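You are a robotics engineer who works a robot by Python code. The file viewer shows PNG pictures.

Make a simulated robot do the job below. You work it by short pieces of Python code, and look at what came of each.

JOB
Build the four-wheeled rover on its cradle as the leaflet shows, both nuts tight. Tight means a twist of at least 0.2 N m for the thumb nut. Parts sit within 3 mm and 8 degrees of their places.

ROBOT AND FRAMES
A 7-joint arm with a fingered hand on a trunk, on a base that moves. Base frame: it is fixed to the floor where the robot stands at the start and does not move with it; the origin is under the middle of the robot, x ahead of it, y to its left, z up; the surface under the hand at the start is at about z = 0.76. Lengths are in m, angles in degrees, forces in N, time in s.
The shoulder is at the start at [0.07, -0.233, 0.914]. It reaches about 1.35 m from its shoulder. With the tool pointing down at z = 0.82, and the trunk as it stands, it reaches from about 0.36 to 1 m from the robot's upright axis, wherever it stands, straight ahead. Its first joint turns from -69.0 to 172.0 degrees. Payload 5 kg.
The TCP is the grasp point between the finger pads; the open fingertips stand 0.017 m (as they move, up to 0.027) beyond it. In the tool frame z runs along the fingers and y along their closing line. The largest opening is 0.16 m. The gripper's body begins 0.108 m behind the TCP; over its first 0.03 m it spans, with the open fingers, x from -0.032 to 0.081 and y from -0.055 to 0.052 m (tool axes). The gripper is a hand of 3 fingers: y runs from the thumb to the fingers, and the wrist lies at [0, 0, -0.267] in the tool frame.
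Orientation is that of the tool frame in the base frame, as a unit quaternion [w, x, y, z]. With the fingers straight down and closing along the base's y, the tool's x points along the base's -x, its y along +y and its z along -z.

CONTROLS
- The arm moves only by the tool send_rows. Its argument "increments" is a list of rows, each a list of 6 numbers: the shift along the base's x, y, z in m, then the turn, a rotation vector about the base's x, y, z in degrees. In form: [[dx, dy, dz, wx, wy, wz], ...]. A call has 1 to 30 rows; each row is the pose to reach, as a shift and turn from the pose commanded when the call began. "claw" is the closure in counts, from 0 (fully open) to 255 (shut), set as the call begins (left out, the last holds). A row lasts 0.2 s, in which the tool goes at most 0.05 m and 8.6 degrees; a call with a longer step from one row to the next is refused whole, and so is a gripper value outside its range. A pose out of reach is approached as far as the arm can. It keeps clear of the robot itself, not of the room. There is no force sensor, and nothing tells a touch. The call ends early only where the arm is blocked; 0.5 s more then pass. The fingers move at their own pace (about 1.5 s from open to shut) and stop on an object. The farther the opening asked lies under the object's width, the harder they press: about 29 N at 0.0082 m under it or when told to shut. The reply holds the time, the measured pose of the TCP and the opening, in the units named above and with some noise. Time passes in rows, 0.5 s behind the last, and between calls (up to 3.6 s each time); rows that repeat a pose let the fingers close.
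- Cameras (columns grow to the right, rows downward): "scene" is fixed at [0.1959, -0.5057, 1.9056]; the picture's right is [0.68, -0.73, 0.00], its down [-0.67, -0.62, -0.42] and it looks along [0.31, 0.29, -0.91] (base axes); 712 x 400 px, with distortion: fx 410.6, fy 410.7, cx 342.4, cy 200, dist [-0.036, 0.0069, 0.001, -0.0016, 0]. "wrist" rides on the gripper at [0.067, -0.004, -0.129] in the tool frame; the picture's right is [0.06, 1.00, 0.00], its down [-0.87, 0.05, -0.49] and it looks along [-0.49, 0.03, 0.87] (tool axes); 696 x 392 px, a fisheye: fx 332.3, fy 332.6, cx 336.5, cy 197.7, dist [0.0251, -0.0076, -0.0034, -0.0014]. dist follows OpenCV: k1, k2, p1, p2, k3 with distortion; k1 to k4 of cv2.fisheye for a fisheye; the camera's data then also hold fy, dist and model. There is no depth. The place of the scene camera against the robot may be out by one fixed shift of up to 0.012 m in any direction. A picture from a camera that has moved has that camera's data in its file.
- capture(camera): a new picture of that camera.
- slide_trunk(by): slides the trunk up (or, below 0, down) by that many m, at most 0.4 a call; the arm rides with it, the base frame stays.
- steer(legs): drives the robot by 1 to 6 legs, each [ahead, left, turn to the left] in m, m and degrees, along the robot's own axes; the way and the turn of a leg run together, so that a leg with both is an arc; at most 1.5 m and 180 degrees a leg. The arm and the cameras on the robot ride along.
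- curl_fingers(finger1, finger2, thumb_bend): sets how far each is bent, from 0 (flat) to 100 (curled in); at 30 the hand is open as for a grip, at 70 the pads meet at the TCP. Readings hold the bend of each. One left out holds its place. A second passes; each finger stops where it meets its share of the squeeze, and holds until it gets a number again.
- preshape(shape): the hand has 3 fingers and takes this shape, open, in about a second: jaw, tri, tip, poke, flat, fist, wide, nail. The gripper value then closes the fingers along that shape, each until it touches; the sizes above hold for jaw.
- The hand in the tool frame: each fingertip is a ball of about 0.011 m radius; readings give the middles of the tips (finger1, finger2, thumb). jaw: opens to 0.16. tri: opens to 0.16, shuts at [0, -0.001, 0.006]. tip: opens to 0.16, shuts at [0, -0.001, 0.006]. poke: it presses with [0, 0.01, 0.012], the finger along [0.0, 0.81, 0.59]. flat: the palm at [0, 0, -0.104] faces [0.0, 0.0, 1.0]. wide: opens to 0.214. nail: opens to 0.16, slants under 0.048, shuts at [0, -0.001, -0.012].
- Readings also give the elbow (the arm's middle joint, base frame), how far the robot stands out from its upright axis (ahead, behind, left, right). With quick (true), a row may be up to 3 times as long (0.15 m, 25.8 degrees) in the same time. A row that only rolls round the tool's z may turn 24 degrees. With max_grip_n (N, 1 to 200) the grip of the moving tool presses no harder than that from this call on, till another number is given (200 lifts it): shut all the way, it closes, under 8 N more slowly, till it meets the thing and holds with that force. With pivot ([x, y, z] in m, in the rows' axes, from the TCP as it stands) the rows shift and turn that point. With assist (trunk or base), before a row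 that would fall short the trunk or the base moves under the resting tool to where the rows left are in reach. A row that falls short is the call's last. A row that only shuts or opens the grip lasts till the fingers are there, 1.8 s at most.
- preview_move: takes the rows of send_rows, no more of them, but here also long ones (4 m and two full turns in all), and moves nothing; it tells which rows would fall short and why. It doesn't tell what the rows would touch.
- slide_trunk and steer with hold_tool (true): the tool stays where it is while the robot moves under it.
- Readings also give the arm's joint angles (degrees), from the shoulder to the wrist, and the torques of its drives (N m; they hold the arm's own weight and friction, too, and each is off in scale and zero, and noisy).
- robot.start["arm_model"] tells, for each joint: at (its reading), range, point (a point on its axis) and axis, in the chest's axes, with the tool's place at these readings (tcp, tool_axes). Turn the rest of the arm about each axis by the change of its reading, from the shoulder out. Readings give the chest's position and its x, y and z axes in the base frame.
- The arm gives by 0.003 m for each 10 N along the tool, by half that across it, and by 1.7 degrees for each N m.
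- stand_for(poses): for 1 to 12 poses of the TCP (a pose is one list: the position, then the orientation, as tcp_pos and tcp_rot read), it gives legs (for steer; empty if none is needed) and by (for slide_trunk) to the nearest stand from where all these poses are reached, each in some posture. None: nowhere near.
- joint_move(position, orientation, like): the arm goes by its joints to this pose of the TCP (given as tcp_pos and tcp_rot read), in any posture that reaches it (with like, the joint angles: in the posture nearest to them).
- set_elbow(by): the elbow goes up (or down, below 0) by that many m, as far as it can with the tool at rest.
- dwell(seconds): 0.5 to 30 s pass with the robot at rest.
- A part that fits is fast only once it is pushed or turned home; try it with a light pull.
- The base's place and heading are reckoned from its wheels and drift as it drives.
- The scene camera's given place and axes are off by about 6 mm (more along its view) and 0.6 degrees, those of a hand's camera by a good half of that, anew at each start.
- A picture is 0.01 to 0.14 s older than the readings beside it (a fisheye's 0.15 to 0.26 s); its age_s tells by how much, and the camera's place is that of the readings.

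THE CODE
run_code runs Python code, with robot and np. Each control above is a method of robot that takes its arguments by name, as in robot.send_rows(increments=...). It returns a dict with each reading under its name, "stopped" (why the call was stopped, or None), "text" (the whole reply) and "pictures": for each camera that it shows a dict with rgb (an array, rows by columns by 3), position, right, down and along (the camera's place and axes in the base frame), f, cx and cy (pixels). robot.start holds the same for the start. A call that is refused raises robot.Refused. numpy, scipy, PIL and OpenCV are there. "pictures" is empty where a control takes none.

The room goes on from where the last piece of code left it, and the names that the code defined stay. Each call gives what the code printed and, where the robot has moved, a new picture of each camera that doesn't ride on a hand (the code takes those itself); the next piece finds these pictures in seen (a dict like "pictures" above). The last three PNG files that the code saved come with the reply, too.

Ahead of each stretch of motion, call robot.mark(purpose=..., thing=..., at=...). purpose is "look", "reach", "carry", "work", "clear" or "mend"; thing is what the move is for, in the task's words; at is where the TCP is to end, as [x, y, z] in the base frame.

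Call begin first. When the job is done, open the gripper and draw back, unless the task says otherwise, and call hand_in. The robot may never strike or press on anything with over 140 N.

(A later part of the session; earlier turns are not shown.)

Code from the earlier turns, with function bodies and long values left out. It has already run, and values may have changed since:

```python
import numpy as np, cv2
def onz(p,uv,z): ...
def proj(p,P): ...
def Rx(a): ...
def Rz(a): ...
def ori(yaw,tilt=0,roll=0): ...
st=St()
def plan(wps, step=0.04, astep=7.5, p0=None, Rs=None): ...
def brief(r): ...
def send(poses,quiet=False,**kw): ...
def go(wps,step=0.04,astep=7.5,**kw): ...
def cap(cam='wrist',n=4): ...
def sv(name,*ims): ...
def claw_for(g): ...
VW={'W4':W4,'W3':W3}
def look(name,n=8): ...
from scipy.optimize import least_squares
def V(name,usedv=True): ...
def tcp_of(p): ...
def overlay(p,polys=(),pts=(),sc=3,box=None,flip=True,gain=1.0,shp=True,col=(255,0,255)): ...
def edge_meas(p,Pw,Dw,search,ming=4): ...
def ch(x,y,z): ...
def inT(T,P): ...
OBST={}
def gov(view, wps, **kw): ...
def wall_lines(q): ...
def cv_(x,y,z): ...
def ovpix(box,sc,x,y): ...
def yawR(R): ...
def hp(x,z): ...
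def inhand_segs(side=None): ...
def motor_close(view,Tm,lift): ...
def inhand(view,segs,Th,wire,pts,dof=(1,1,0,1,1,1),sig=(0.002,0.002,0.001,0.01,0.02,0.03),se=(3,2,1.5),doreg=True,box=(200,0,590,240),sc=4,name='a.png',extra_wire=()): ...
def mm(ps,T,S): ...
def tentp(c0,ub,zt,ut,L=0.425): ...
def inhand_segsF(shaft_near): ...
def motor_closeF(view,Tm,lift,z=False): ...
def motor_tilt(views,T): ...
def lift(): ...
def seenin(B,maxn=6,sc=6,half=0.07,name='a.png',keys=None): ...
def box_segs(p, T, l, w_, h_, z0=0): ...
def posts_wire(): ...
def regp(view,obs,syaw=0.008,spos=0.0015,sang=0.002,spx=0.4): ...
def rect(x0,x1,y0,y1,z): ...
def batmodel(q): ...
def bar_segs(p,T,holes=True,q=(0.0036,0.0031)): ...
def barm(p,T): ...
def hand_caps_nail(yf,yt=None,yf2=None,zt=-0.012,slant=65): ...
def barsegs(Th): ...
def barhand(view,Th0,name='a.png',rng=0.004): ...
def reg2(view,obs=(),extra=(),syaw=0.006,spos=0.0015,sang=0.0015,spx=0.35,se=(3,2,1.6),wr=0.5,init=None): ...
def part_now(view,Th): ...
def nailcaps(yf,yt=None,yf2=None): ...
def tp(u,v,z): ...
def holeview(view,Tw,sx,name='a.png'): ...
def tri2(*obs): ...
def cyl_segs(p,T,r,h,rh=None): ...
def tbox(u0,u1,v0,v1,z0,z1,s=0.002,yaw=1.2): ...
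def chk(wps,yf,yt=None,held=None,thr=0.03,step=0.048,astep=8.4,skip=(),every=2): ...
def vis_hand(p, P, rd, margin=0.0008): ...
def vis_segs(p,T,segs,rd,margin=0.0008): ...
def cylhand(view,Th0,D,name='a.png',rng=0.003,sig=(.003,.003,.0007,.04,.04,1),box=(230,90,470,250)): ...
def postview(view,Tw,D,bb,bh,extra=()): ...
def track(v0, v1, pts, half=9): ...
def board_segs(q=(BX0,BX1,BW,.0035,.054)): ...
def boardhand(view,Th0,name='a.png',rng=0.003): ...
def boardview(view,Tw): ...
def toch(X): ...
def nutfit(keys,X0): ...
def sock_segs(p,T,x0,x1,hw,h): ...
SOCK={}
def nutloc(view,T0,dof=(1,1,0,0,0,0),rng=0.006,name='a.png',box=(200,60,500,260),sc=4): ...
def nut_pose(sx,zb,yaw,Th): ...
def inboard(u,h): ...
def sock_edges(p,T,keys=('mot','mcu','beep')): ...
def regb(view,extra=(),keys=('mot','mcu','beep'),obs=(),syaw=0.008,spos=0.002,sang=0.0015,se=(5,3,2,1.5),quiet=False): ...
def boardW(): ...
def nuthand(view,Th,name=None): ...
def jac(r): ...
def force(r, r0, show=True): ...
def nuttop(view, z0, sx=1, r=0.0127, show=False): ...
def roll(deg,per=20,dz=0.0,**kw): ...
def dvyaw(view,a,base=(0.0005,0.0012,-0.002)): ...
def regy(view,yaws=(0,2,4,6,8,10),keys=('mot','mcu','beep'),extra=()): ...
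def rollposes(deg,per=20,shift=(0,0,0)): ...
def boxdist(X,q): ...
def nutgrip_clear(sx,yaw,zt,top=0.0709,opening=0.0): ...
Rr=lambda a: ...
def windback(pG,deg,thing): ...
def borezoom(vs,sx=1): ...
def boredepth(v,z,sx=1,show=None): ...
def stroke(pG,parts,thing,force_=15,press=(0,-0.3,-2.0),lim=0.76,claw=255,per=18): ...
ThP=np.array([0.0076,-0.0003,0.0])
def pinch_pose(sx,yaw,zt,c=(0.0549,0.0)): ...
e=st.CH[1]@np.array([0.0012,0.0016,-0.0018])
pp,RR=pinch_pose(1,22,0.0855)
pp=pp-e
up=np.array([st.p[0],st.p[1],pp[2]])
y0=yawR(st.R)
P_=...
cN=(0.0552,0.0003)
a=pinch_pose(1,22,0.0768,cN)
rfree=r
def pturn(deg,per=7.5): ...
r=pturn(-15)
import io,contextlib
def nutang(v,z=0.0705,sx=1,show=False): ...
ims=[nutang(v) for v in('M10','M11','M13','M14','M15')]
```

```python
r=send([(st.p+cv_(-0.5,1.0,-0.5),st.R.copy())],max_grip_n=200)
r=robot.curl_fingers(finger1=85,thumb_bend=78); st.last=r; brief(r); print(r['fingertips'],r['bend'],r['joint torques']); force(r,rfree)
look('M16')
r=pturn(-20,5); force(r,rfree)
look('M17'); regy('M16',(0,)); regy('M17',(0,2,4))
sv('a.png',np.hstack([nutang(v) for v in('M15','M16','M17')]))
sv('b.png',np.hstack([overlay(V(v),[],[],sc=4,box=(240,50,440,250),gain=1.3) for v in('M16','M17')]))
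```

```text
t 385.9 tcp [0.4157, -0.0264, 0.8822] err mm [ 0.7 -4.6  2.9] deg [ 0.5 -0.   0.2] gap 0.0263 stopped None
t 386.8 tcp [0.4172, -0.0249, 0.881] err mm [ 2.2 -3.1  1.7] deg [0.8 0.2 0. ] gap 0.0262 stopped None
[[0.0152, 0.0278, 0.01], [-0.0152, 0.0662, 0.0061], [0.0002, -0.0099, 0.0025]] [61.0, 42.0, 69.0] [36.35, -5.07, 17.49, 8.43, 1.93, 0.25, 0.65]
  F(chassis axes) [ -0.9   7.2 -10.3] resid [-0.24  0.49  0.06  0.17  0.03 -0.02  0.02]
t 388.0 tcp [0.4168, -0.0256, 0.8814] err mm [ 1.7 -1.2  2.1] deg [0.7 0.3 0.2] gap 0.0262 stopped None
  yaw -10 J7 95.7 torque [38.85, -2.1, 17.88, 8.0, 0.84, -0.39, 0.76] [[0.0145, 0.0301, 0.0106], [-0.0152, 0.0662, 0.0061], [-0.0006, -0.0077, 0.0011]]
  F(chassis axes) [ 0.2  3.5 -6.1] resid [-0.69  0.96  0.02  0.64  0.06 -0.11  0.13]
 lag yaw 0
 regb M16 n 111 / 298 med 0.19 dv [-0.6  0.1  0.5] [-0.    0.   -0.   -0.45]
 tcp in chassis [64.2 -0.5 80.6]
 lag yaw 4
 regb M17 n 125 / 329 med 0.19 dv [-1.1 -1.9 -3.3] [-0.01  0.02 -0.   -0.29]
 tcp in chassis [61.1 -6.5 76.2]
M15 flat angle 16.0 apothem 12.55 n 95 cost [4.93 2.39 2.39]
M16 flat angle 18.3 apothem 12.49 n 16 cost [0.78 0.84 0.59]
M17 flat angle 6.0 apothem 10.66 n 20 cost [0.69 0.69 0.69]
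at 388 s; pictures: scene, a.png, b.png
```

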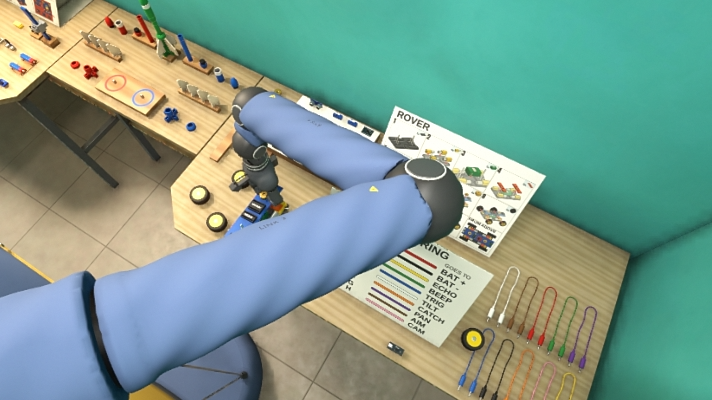

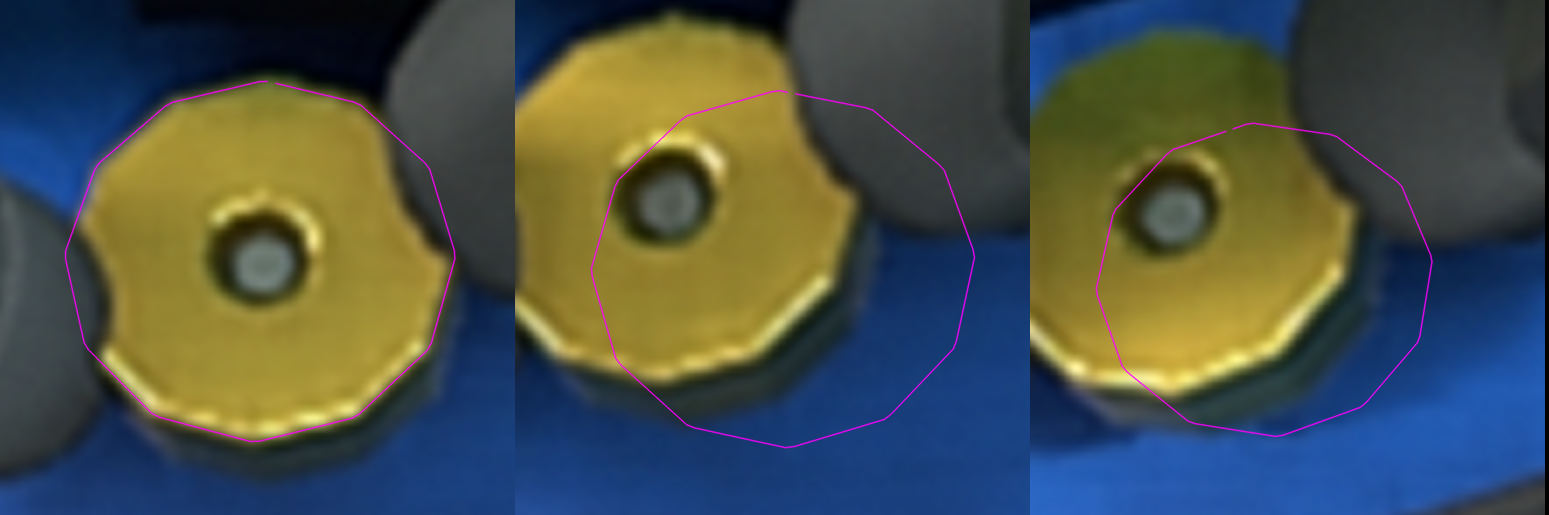

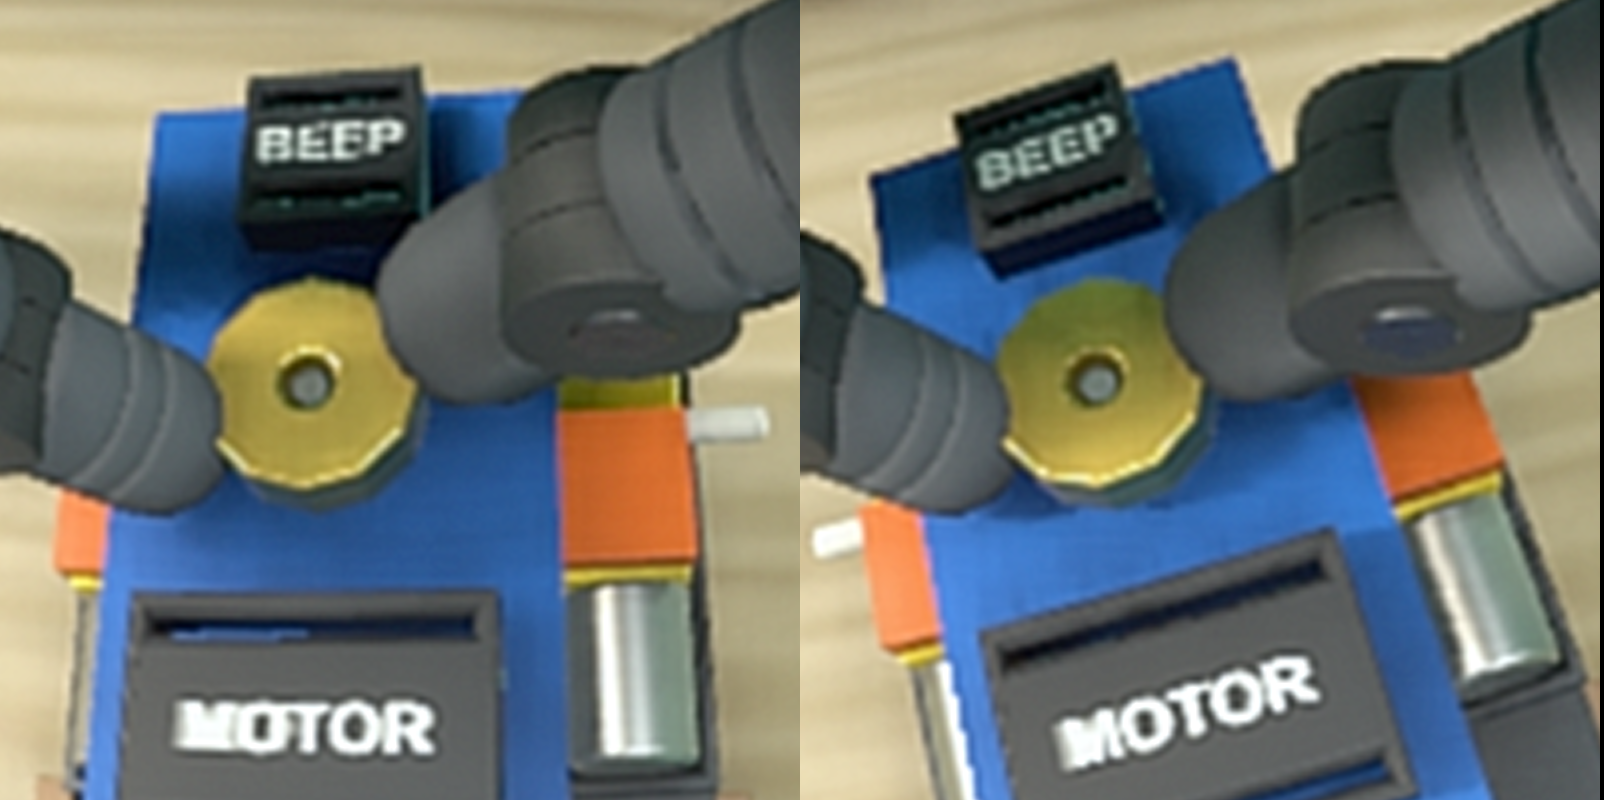

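```python
VW['M17']=dict(VW['M17_raw']); st.dv['M17']=dvyaw('M17',2.0,(0,0.001,-0.002))
p=V('M17')
pts=np.r_[OBST['cradle'][::5],OBST['strip1'][::9]]
sv('a.png',overlay(p,list(boardW()),pts,sc=2.3,gain=1.3))
sv('b.png',overlay(p,[],[],sc=2.3,gain=1.3))
s=cap('scene',6); sv('c.png',overlay(s,[],[],sc=8,box=(200,150,320,260),flip=False))
```

```text
at 388 s; pictures: a.png, b.png, c.png
```

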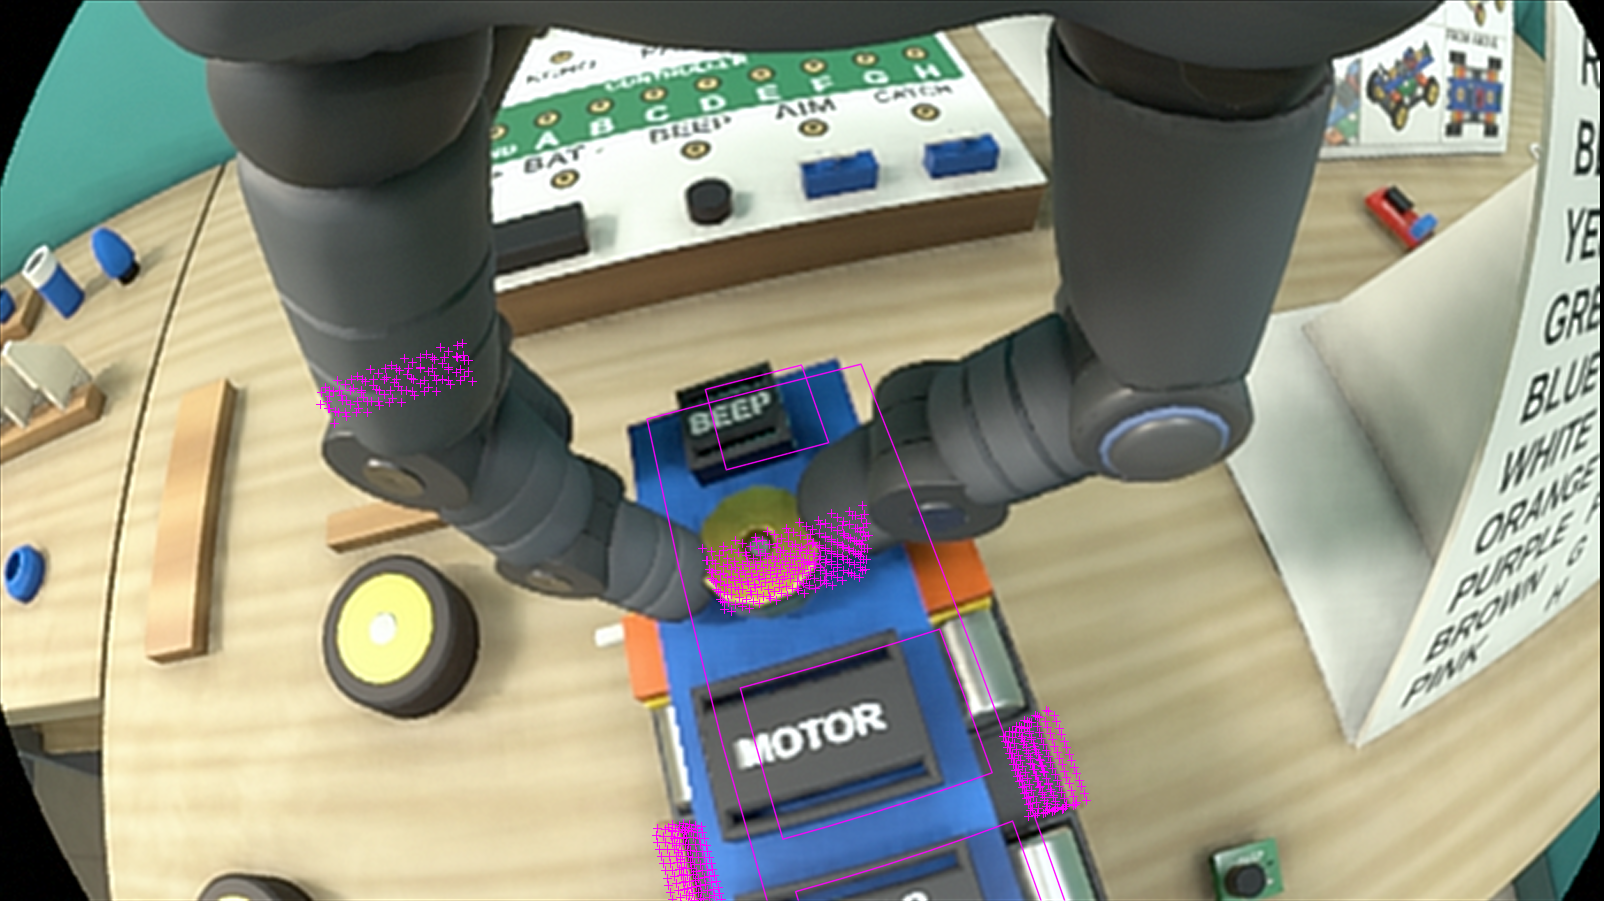

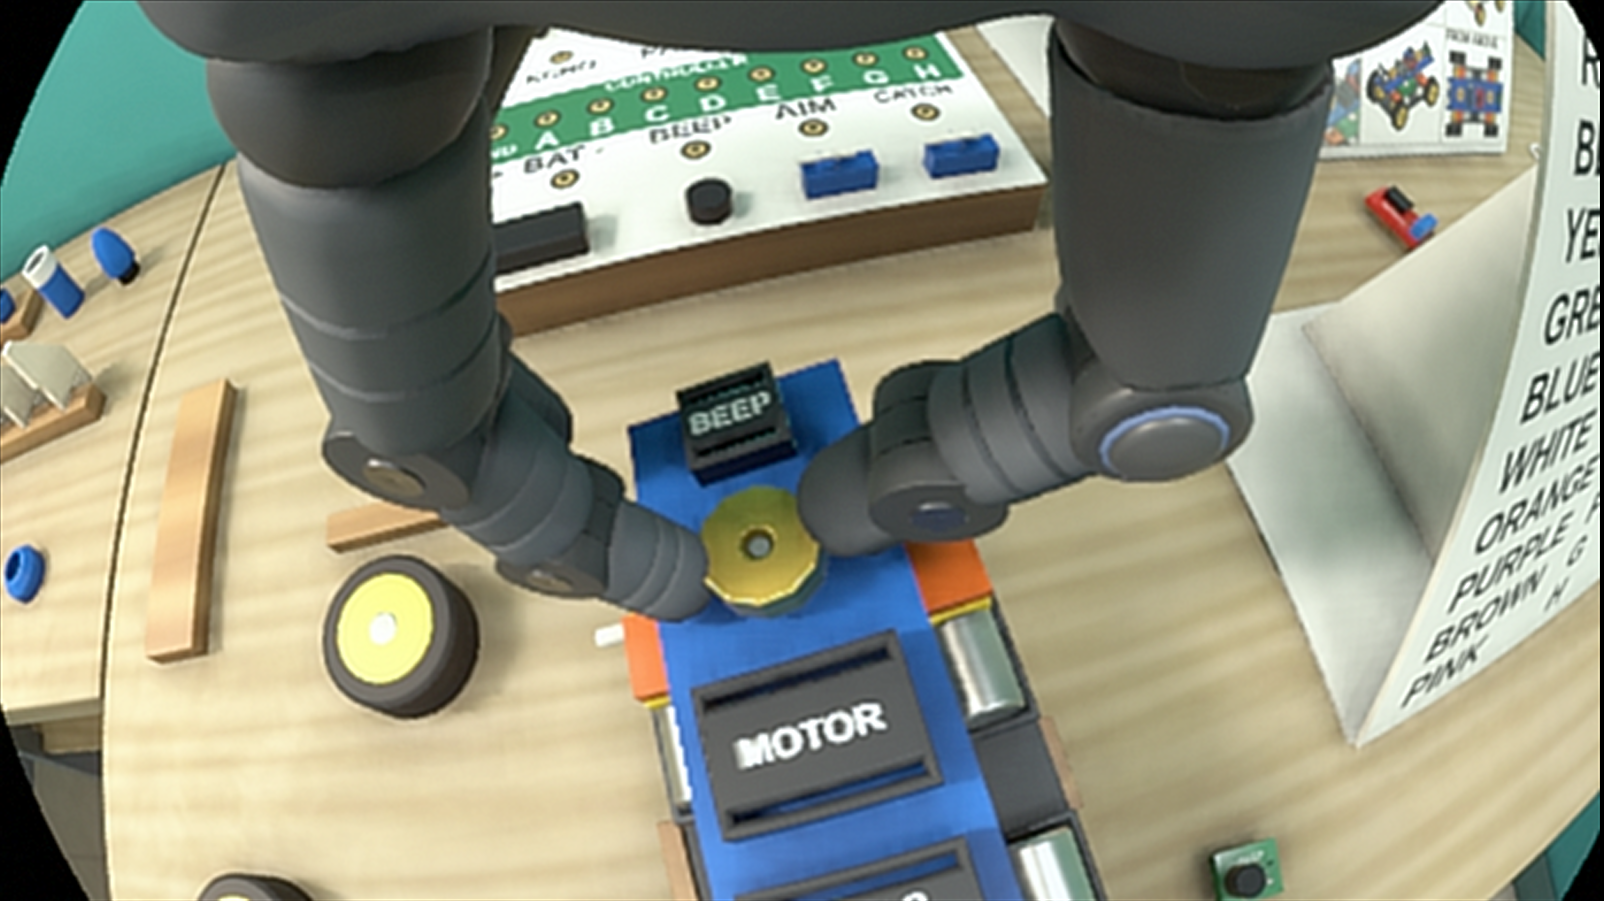

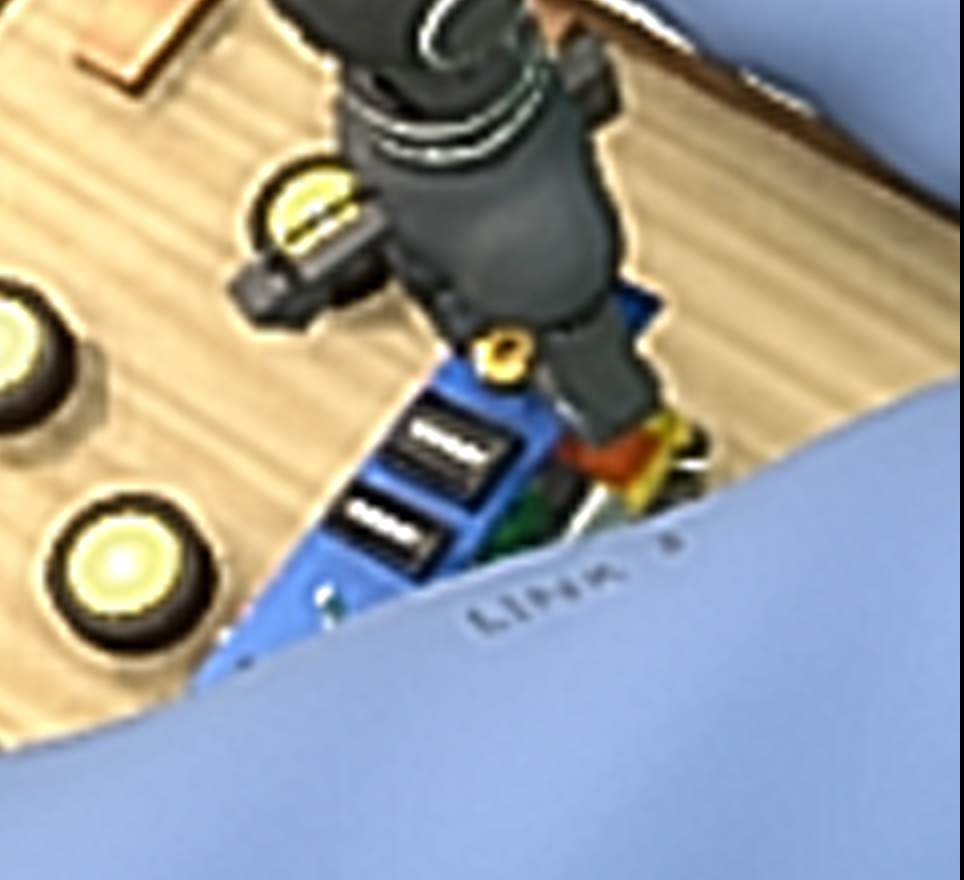

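```python
p=V('M17'); u=ovpix((0,0,696,392),2.3,759,546)
for z in(0.072,0.075,0.078): print(z,np.round(st.CH[1].T@(onz(p,u,st.CH[0][2]+z)-st.CH[0])*1000,1))
t,Rv=tcp_of(p); print('tcp',np.round(st.CH[1].T@(t-st.CH[0])*1000,1))
# fit the tilt of the board about the cradle's left edge
def tilted(a,piv=(0,0.049,0.0)):
    Q=st.CH[1]@Rx(-a)@st.CH[1].T; c=ch(*piv); return lambda P:(np.array(P)-c)@Q.T+c
sv('a.png',overlay(p,[tilted(6.5)(w) for w in boardW()],[],sc=2.3,gain=1.3))
print(np.round(st.CH[1].T@(tilted(6.5)(ch(.055,0,.0707)[None])[0]-st.CH[0])*1000,1))
```

```text
0.072 [57.1  9.8 72. ]
0.075 [55.8  9.8 75. ]
0.078 [54.6  9.9 78. ]
tcp [62.3 -3.3 77.6]
[55.   8.3 75.8]
at 388 s; pictures: a.png
```

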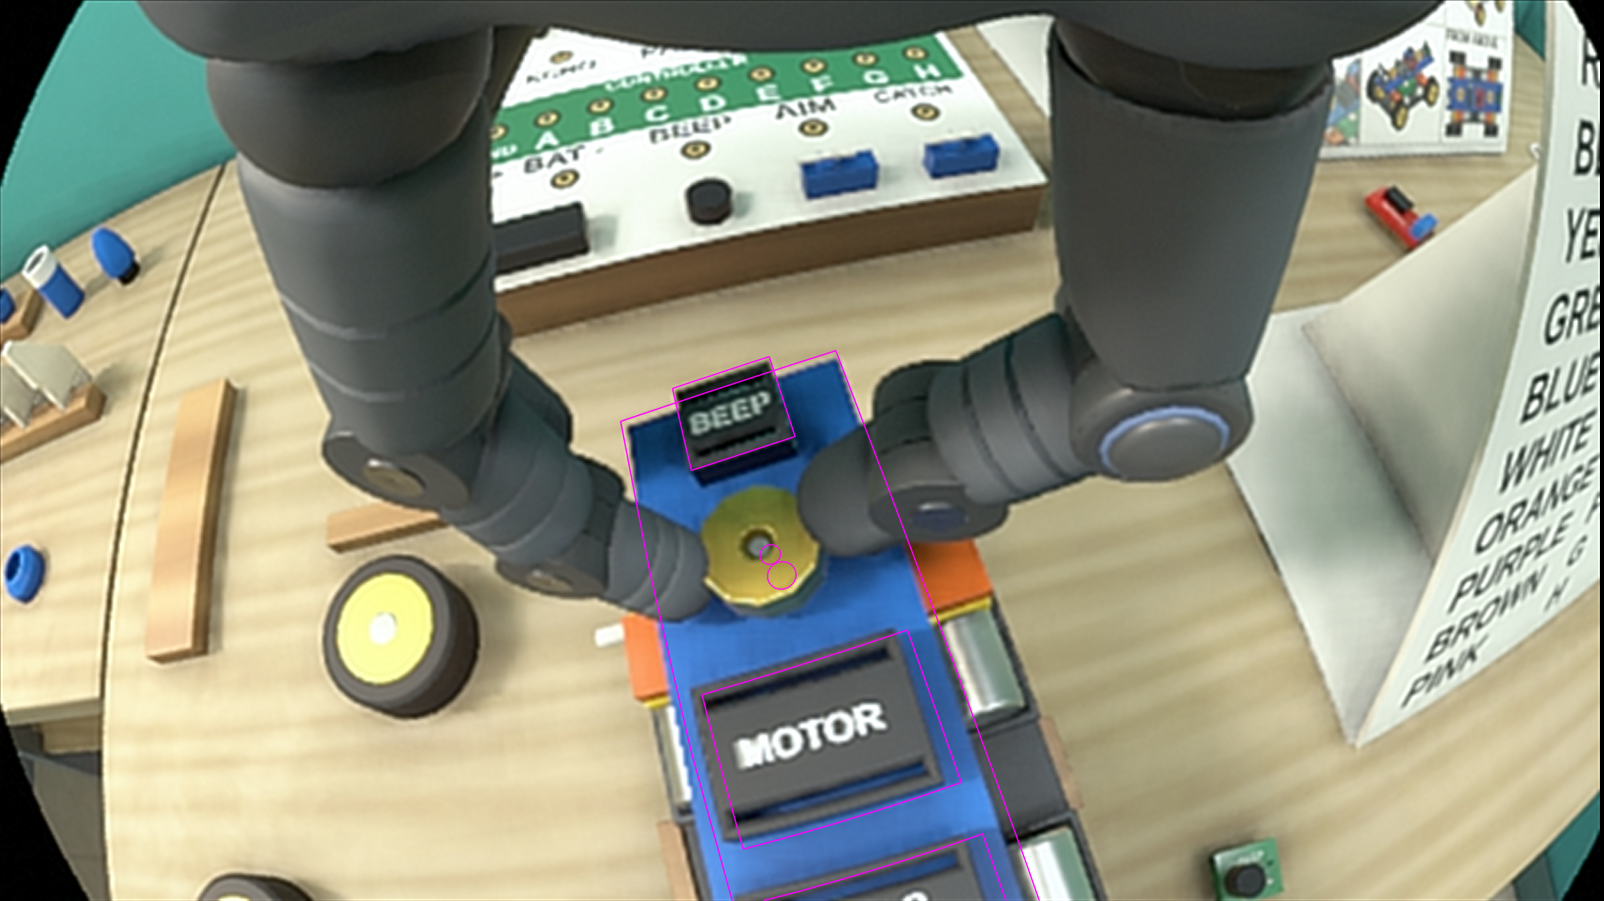

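```python
q=st.p+cv_(-0.5,-10,0.0)
robot.mark(purpose='mend',thing='settle the tipped rover back in its cradle',at=list(map(float,q)))
r=go([(q,None,0.0016)]); force(r,rfree); print(r['joint torques'],r['fingertips'])
look('M18'); regy('M18',(0,))
pts=np.r_[OBST['cradle'][::9]]
sv('b.png',overlay(V('M18'),list(boardW()),[],sc=2.3,gain=1.3))
sv('a.png',nutang('M18'))
```

```text
t 389.8 tcp [0.4153, -0.0359, 0.8804] err mm [-1.5 -1.6  1.1] deg [0.2 0.1 0.1] gap 0.0189 stopped None
  F(chassis axes) [ 4.2  1.6 -4.2] resid [-0.31  1.43 -0.03  0.45  0.1  -0.03 -0.04]
[42.84, -0.01, 19.39, 5.78, 0.67, -1.46, 0.59] [[0.0146, 0.025, 0.0094], [-0.0152, 0.0662, 0.0061], [0.0005, -0.0027, -0.0011]]
 lag yaw 0
 regb M18 n 290 / 327 med 0.27 dv [ 1.2  0.6 -2.1] [ 0.01 -0.06 -0.   -0.21]
 tcp in chassis [ 61.2 -11.8  77.4]
M18 flat angle 28.7 apothem 12.49 n 66 cost [0.4 0.4 0.4]
at 390 s; pictures: scene, b.png, a.png
```

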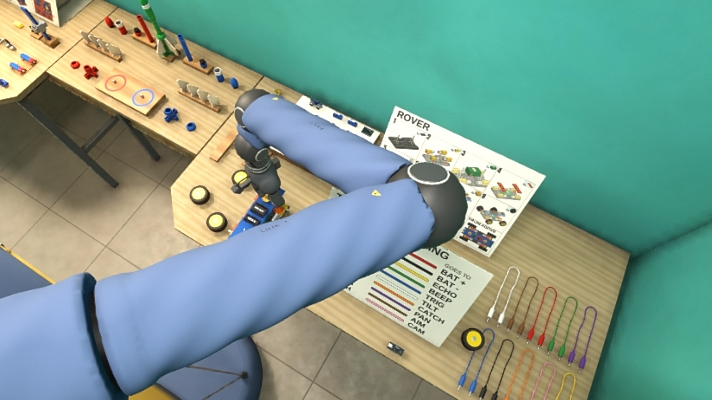

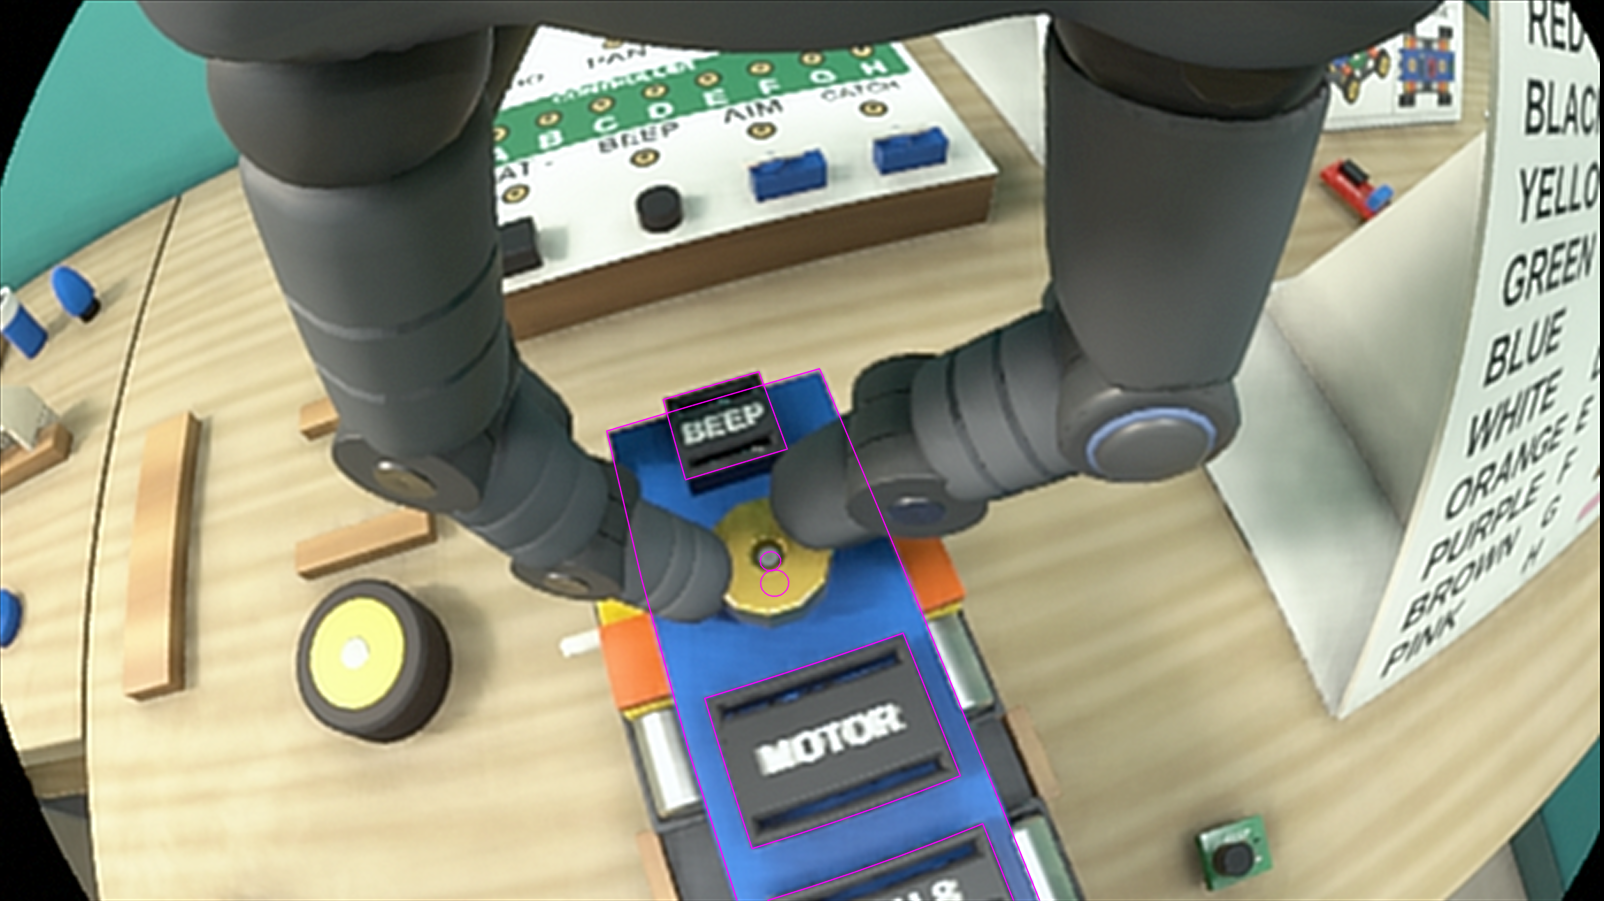

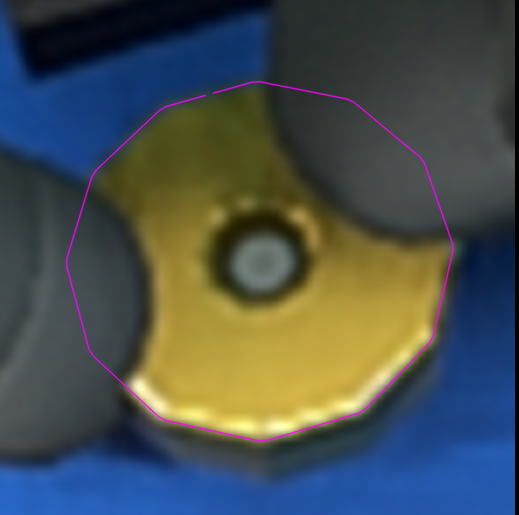

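```python
ThP=np.array([0.0076,0.0043,0.0])
a=pinch_pose(1,20,0.0783,cN)
robot.mark(purpose='reach',thing='thumb nut on the rear stud, balanced pinch',at=list(map(float,a[0])))
r=robot.curl_fingers(finger1=57,thumb_bend=59); st.last=r
e=st.CH[1]@np.array([0.0008,0.0006,-0.0015])
r=go([(a[0]-e,a[1])]*1+[(a[0]-e,a[1])],astep=8.4); rfree=r; print(r['joint torques'],r['fingertips'])
look('M19'); regy('M19',(0,-2)); t,Rv=tcp_of(V('M19')); print('nut in tool',np.round(Rv.T@(ch(*cN,0.0707)-t)*1000,1))
sv('a.png',nutang('M19'))
```

```text
t 392.5 tcp [0.4162, -0.0273, 0.8806] err mm [ 0.9 -1.3  0.1] deg [ 0.2  0.3 -0.2] gap 0.0591 stopped None
[42.74, 0.17, 18.71, 7.41, -0.21, -0.37, 0.61] [[0.015, 0.0381, 0.0069], [-0.0152, 0.0662, 0.0061], [-0.0002, -0.0341, 0.0053]]
 lag yaw -2
 regb M19 n 309 / 351 med 0.23 dv [ 0.5 -1.7 -2.6] [ 0.   -0.06  0.01  1.72]
 tcp in chassis [62.4 -3.3 77.7]
nut in tool [6.7 4.4 7. ]
M19 flat angle 28.5 apothem 12.58 n 144 cost [0.89 0.89 0.89]
at 393 s; pictures: scene, a.png
```

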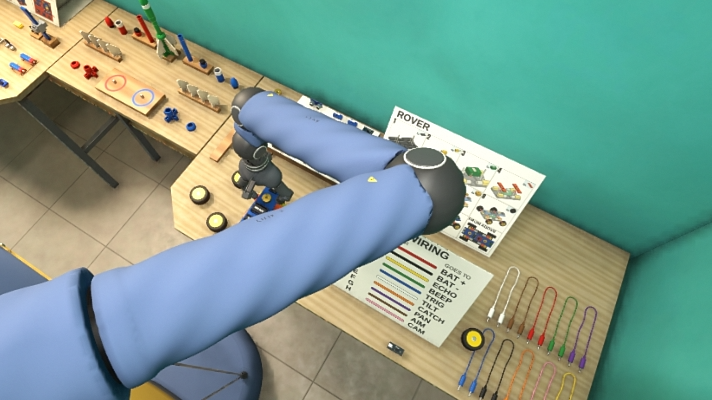

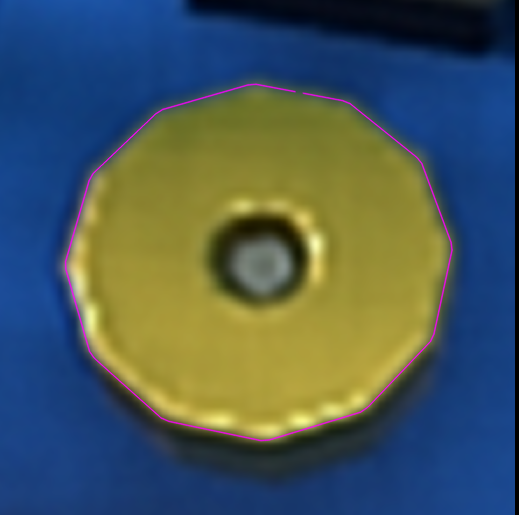

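```python
robot.mark(purpose='work',thing='tighten the thumb nut on the rear stud',at=list(map(float,pinch_pose(1,-33,0.078,cN)[0])))
r=robot.curl_fingers(finger1=80,thumb_bend=69); st.last=r; brief(r); print(r['fingertips'],r['bend'],r['joint torques']); force(r,rfree)
r=pturn(-22,5.5); force(r,rfree)
look('M20'); regy('M20',(0,2,4))
sv('a.png',np.hstack([nutang(v) for v in('M19','M20')]))
sv('b.png',overlay(V('M20'),list(boardW()),[],sc=2.3,gain=1.3))
```

```text
t 393.8 tcp [0.4162, -0.0284, 0.8821] err mm [ 0.9 -2.4  1.6] deg [ 0.1  0.4 -0.4] gap 0.0238 stopped None
[[0.0153, 0.0212, 0.0026], [-0.0152, 0.0662, 0.0061], [0.0005, -0.0147, 0.0056]] [66.0, 42.0, 70.0] [40.49, -2.34, 18.11, 7.6, 0.95, -0.2, 0.59]
  F(chassis axes) [ 0.2  3.5 -5. ] resid [ 0.27 -0.34 -0.23  0.1  -0.01 -0.03 -0.02]
t 395.1 tcp [0.4141, -0.0311, 0.8808] err mm [-0.  -2.   0.3] deg [-0.1  0.  -0.4] gap 0.011 stopped None
  yaw -2 J7 89.1 torque [42.57, -0.88, 18.94, 8.22, 0.19, -0.49, 0.56] [[0.015, -0.0007, -0.0068], [-0.0152, 0.0662, 0.0061], [-0.0006, -0.0178, 0.0059]]
  F(chassis axes) [ 0.2  1.2 -0.2] resid [-0.24 -0.27 -0.28  0.62 -0.01 -0.15 -0.05]
 lag yaw 0
 regb M20 n 288 / 319 med 0.25 dv [ 1.4 -0.2 -2. ] [ 0.   -0.08  0.01  1.23]
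 tcp in chassis [60.9 -7.3 76.7]
M19 flat angle 28.5 apothem 12.58 n 144 cost [0.89 0.89 0.89]
M20 flat angle 0.0 apothem 12.4 n 0 cost [0. 0. 0.]
at 395 s; pictures: scene, a.png, b.png
```

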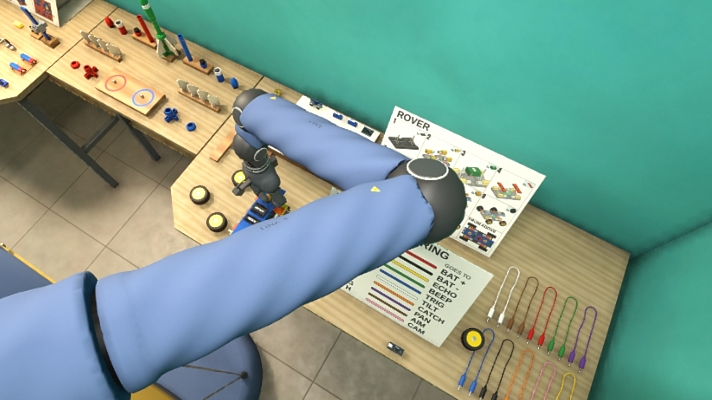

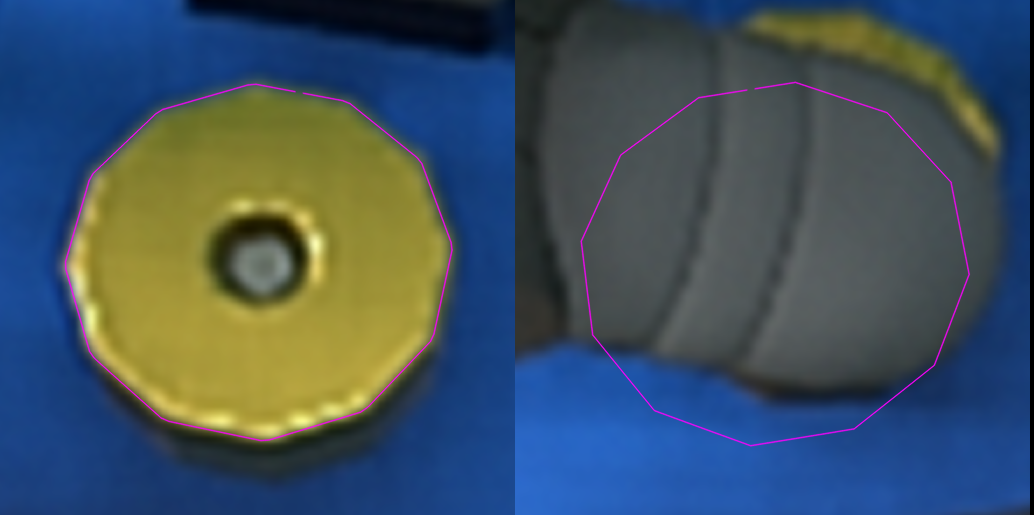

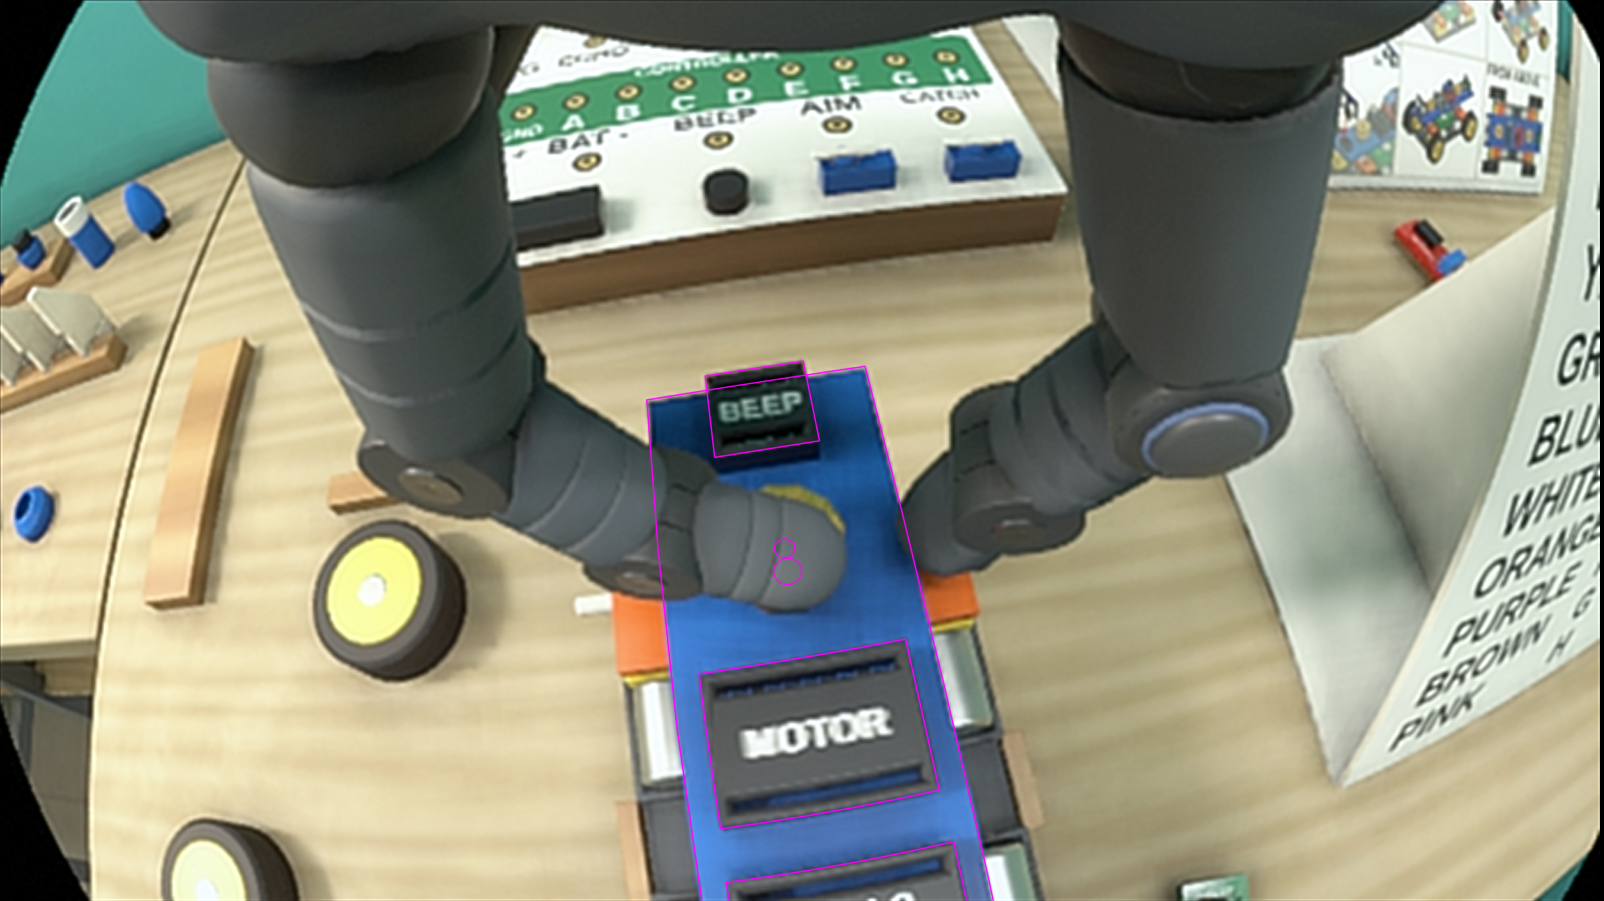

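```python
ThP=np.array([0.0,0.0026,0.0055])
def tri_pose(sx,yaw,zc,c,roll=5):
    R_=ori(yaw,0,roll); return ch(sx*abs(c[0]),c[1],zc)-R_@ThP,R_
a=tri_pose(1,13,0.0715,cN)
robot.mark(purpose='reach',thing='thumb nut on the rear stud, three-finger grip',at=list(map(float,a[0])))
e=st.CH[1]@np.array([0.0010,-0.0008,-0.0010])
up=(st.p+[0,0,0.004],st.R.copy())
r=send([up]+plan([(a[0]-e+[0,0,0.003],a[1]),(a[0]-e,a[1])],0.02,8,p0=up[0],Rs=up[1])+[(a[0]-e,a[1])],claw=claw_for(0.056)); rfree=r; print(r['joint torques'],r['fingertips'])
look('M21'); regy('M21',(0,-2)); t,Rv=tcp_of(V('M21')); print('nut in tool',np.round(Rv.T@(ch(*cN,0.0715)-t)*1000,1))
sv('a.png',nutang('M21'))
```

```text
t 396.5 tcp [0.4078, -0.0258, 0.8777] err mm [ 0.9  0.4 -0.7] deg [ 0.4 -0.  -0.4] gap 0.0566 stopped None
[40.7, 1.12, 18.79, 8.63, 0.12, -0.47, 0.62] [[0.0152, 0.0397, 0.0057], [-0.0154, 0.0375, 0.006], [-0.0002, -0.04, 0.0052]]
 lag yaw 0
 regb M21 n 358 / 381 med 0.24 dv [-0.7  1.  -1.2] [ 0.02 -0.07  0.    0.21]
 tcp in chassis [54.8 -1.5 75.6]
nut in tool [-0.5  1.4  4.3]
M21 flat angle 20.8 apothem 12.74 n 135 cost [1.41 1.52 1.41]
at 396 s; pictures: scene, a.png
```

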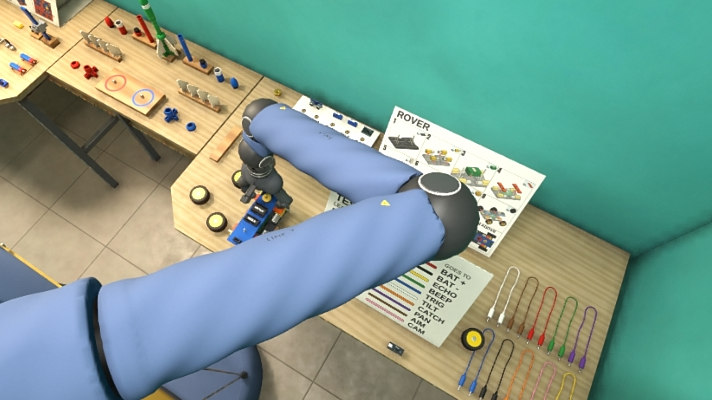

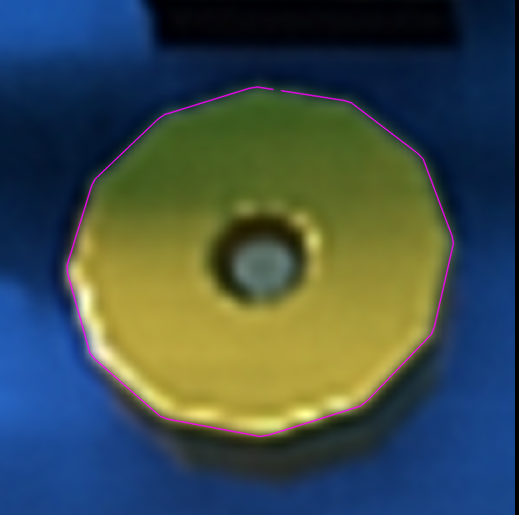

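```python
robot.mark(purpose='work',thing='tighten the thumb nut on the rear stud',at=list(map(float,a[0])))
r=send([(st.p+cv_(0.4,-0.8,0.6),st.R.copy())]*2,claw=claw_for(0.008)); print(r['fingertips'],r['joint torques']); force(r,rfree)
r=pturn(-17,4.3); force(r,rfree)
look('M22'); regy('M22',(0,2,4))
sv('a.png',np.hstack([nutang(v) for v in('M21','M22')]))
sv('b.png',overlay(V('M22'),list(boardW()),[],sc=2.3,gain=1.3))
```

```text
t 397.3 tcp [0.4094, -0.0287, 0.8784] err mm [ 2.  -1.8 -0.6] deg [ 0.4 -0.  -0.4] gap 0.0147 stopped None
[[0.0145, 0.0197, 0.0063], [-0.0139, 0.018, 0.007], [-0.0001, -0.0201, 0.0046]] [41.42, 0.4, 18.51, 8.38, 0.02, -0.45, 0.63]
  F(chassis axes) [-0.  -0.2  0. ] resid [ 0.72 -0.83 -0.22 -0.22 -0.04  0.03  0.01]
t 398.6 tcp [0.4074, -0.0281, 0.8829] err mm [ 0.9 -1.1  3.9] deg [-0.2 -0.1  0.1] gap 0.0137 stopped None
  yaw -4 J7 87.5 torque [35.75, -0.73, 15.2, 5.91, 0.97, -0.71, 0.75] [[0.015, 0.0129, 0.0058], [-0.0148, 0.0145, 0.0049], [-0.0004, -0.0091, 0.0]]
  F(chassis axes) [  2.2   3.2 -13.7] resid [ 0.7  -0.4  -0.23 -0.2  -0.01  0.04  0.13]
 lag yaw 4
 regb M22 n 277 / 292 med 0.31 dv [ 0.9  2.4 -0.6] [ 0.01 -0.07 -0.01 -2.6 ]
 tcp in chassis [53.5 -3.4 80.5]
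M21 flat angle 20.8 apothem 12.74 n 135 cost [1.41 1.52 1.41]
M22 flat angle 16.5 apothem 12.64 n 21 cost [0.51 0.09 0.12]
at 399 s; pictures: scene, a.png, b.png
```

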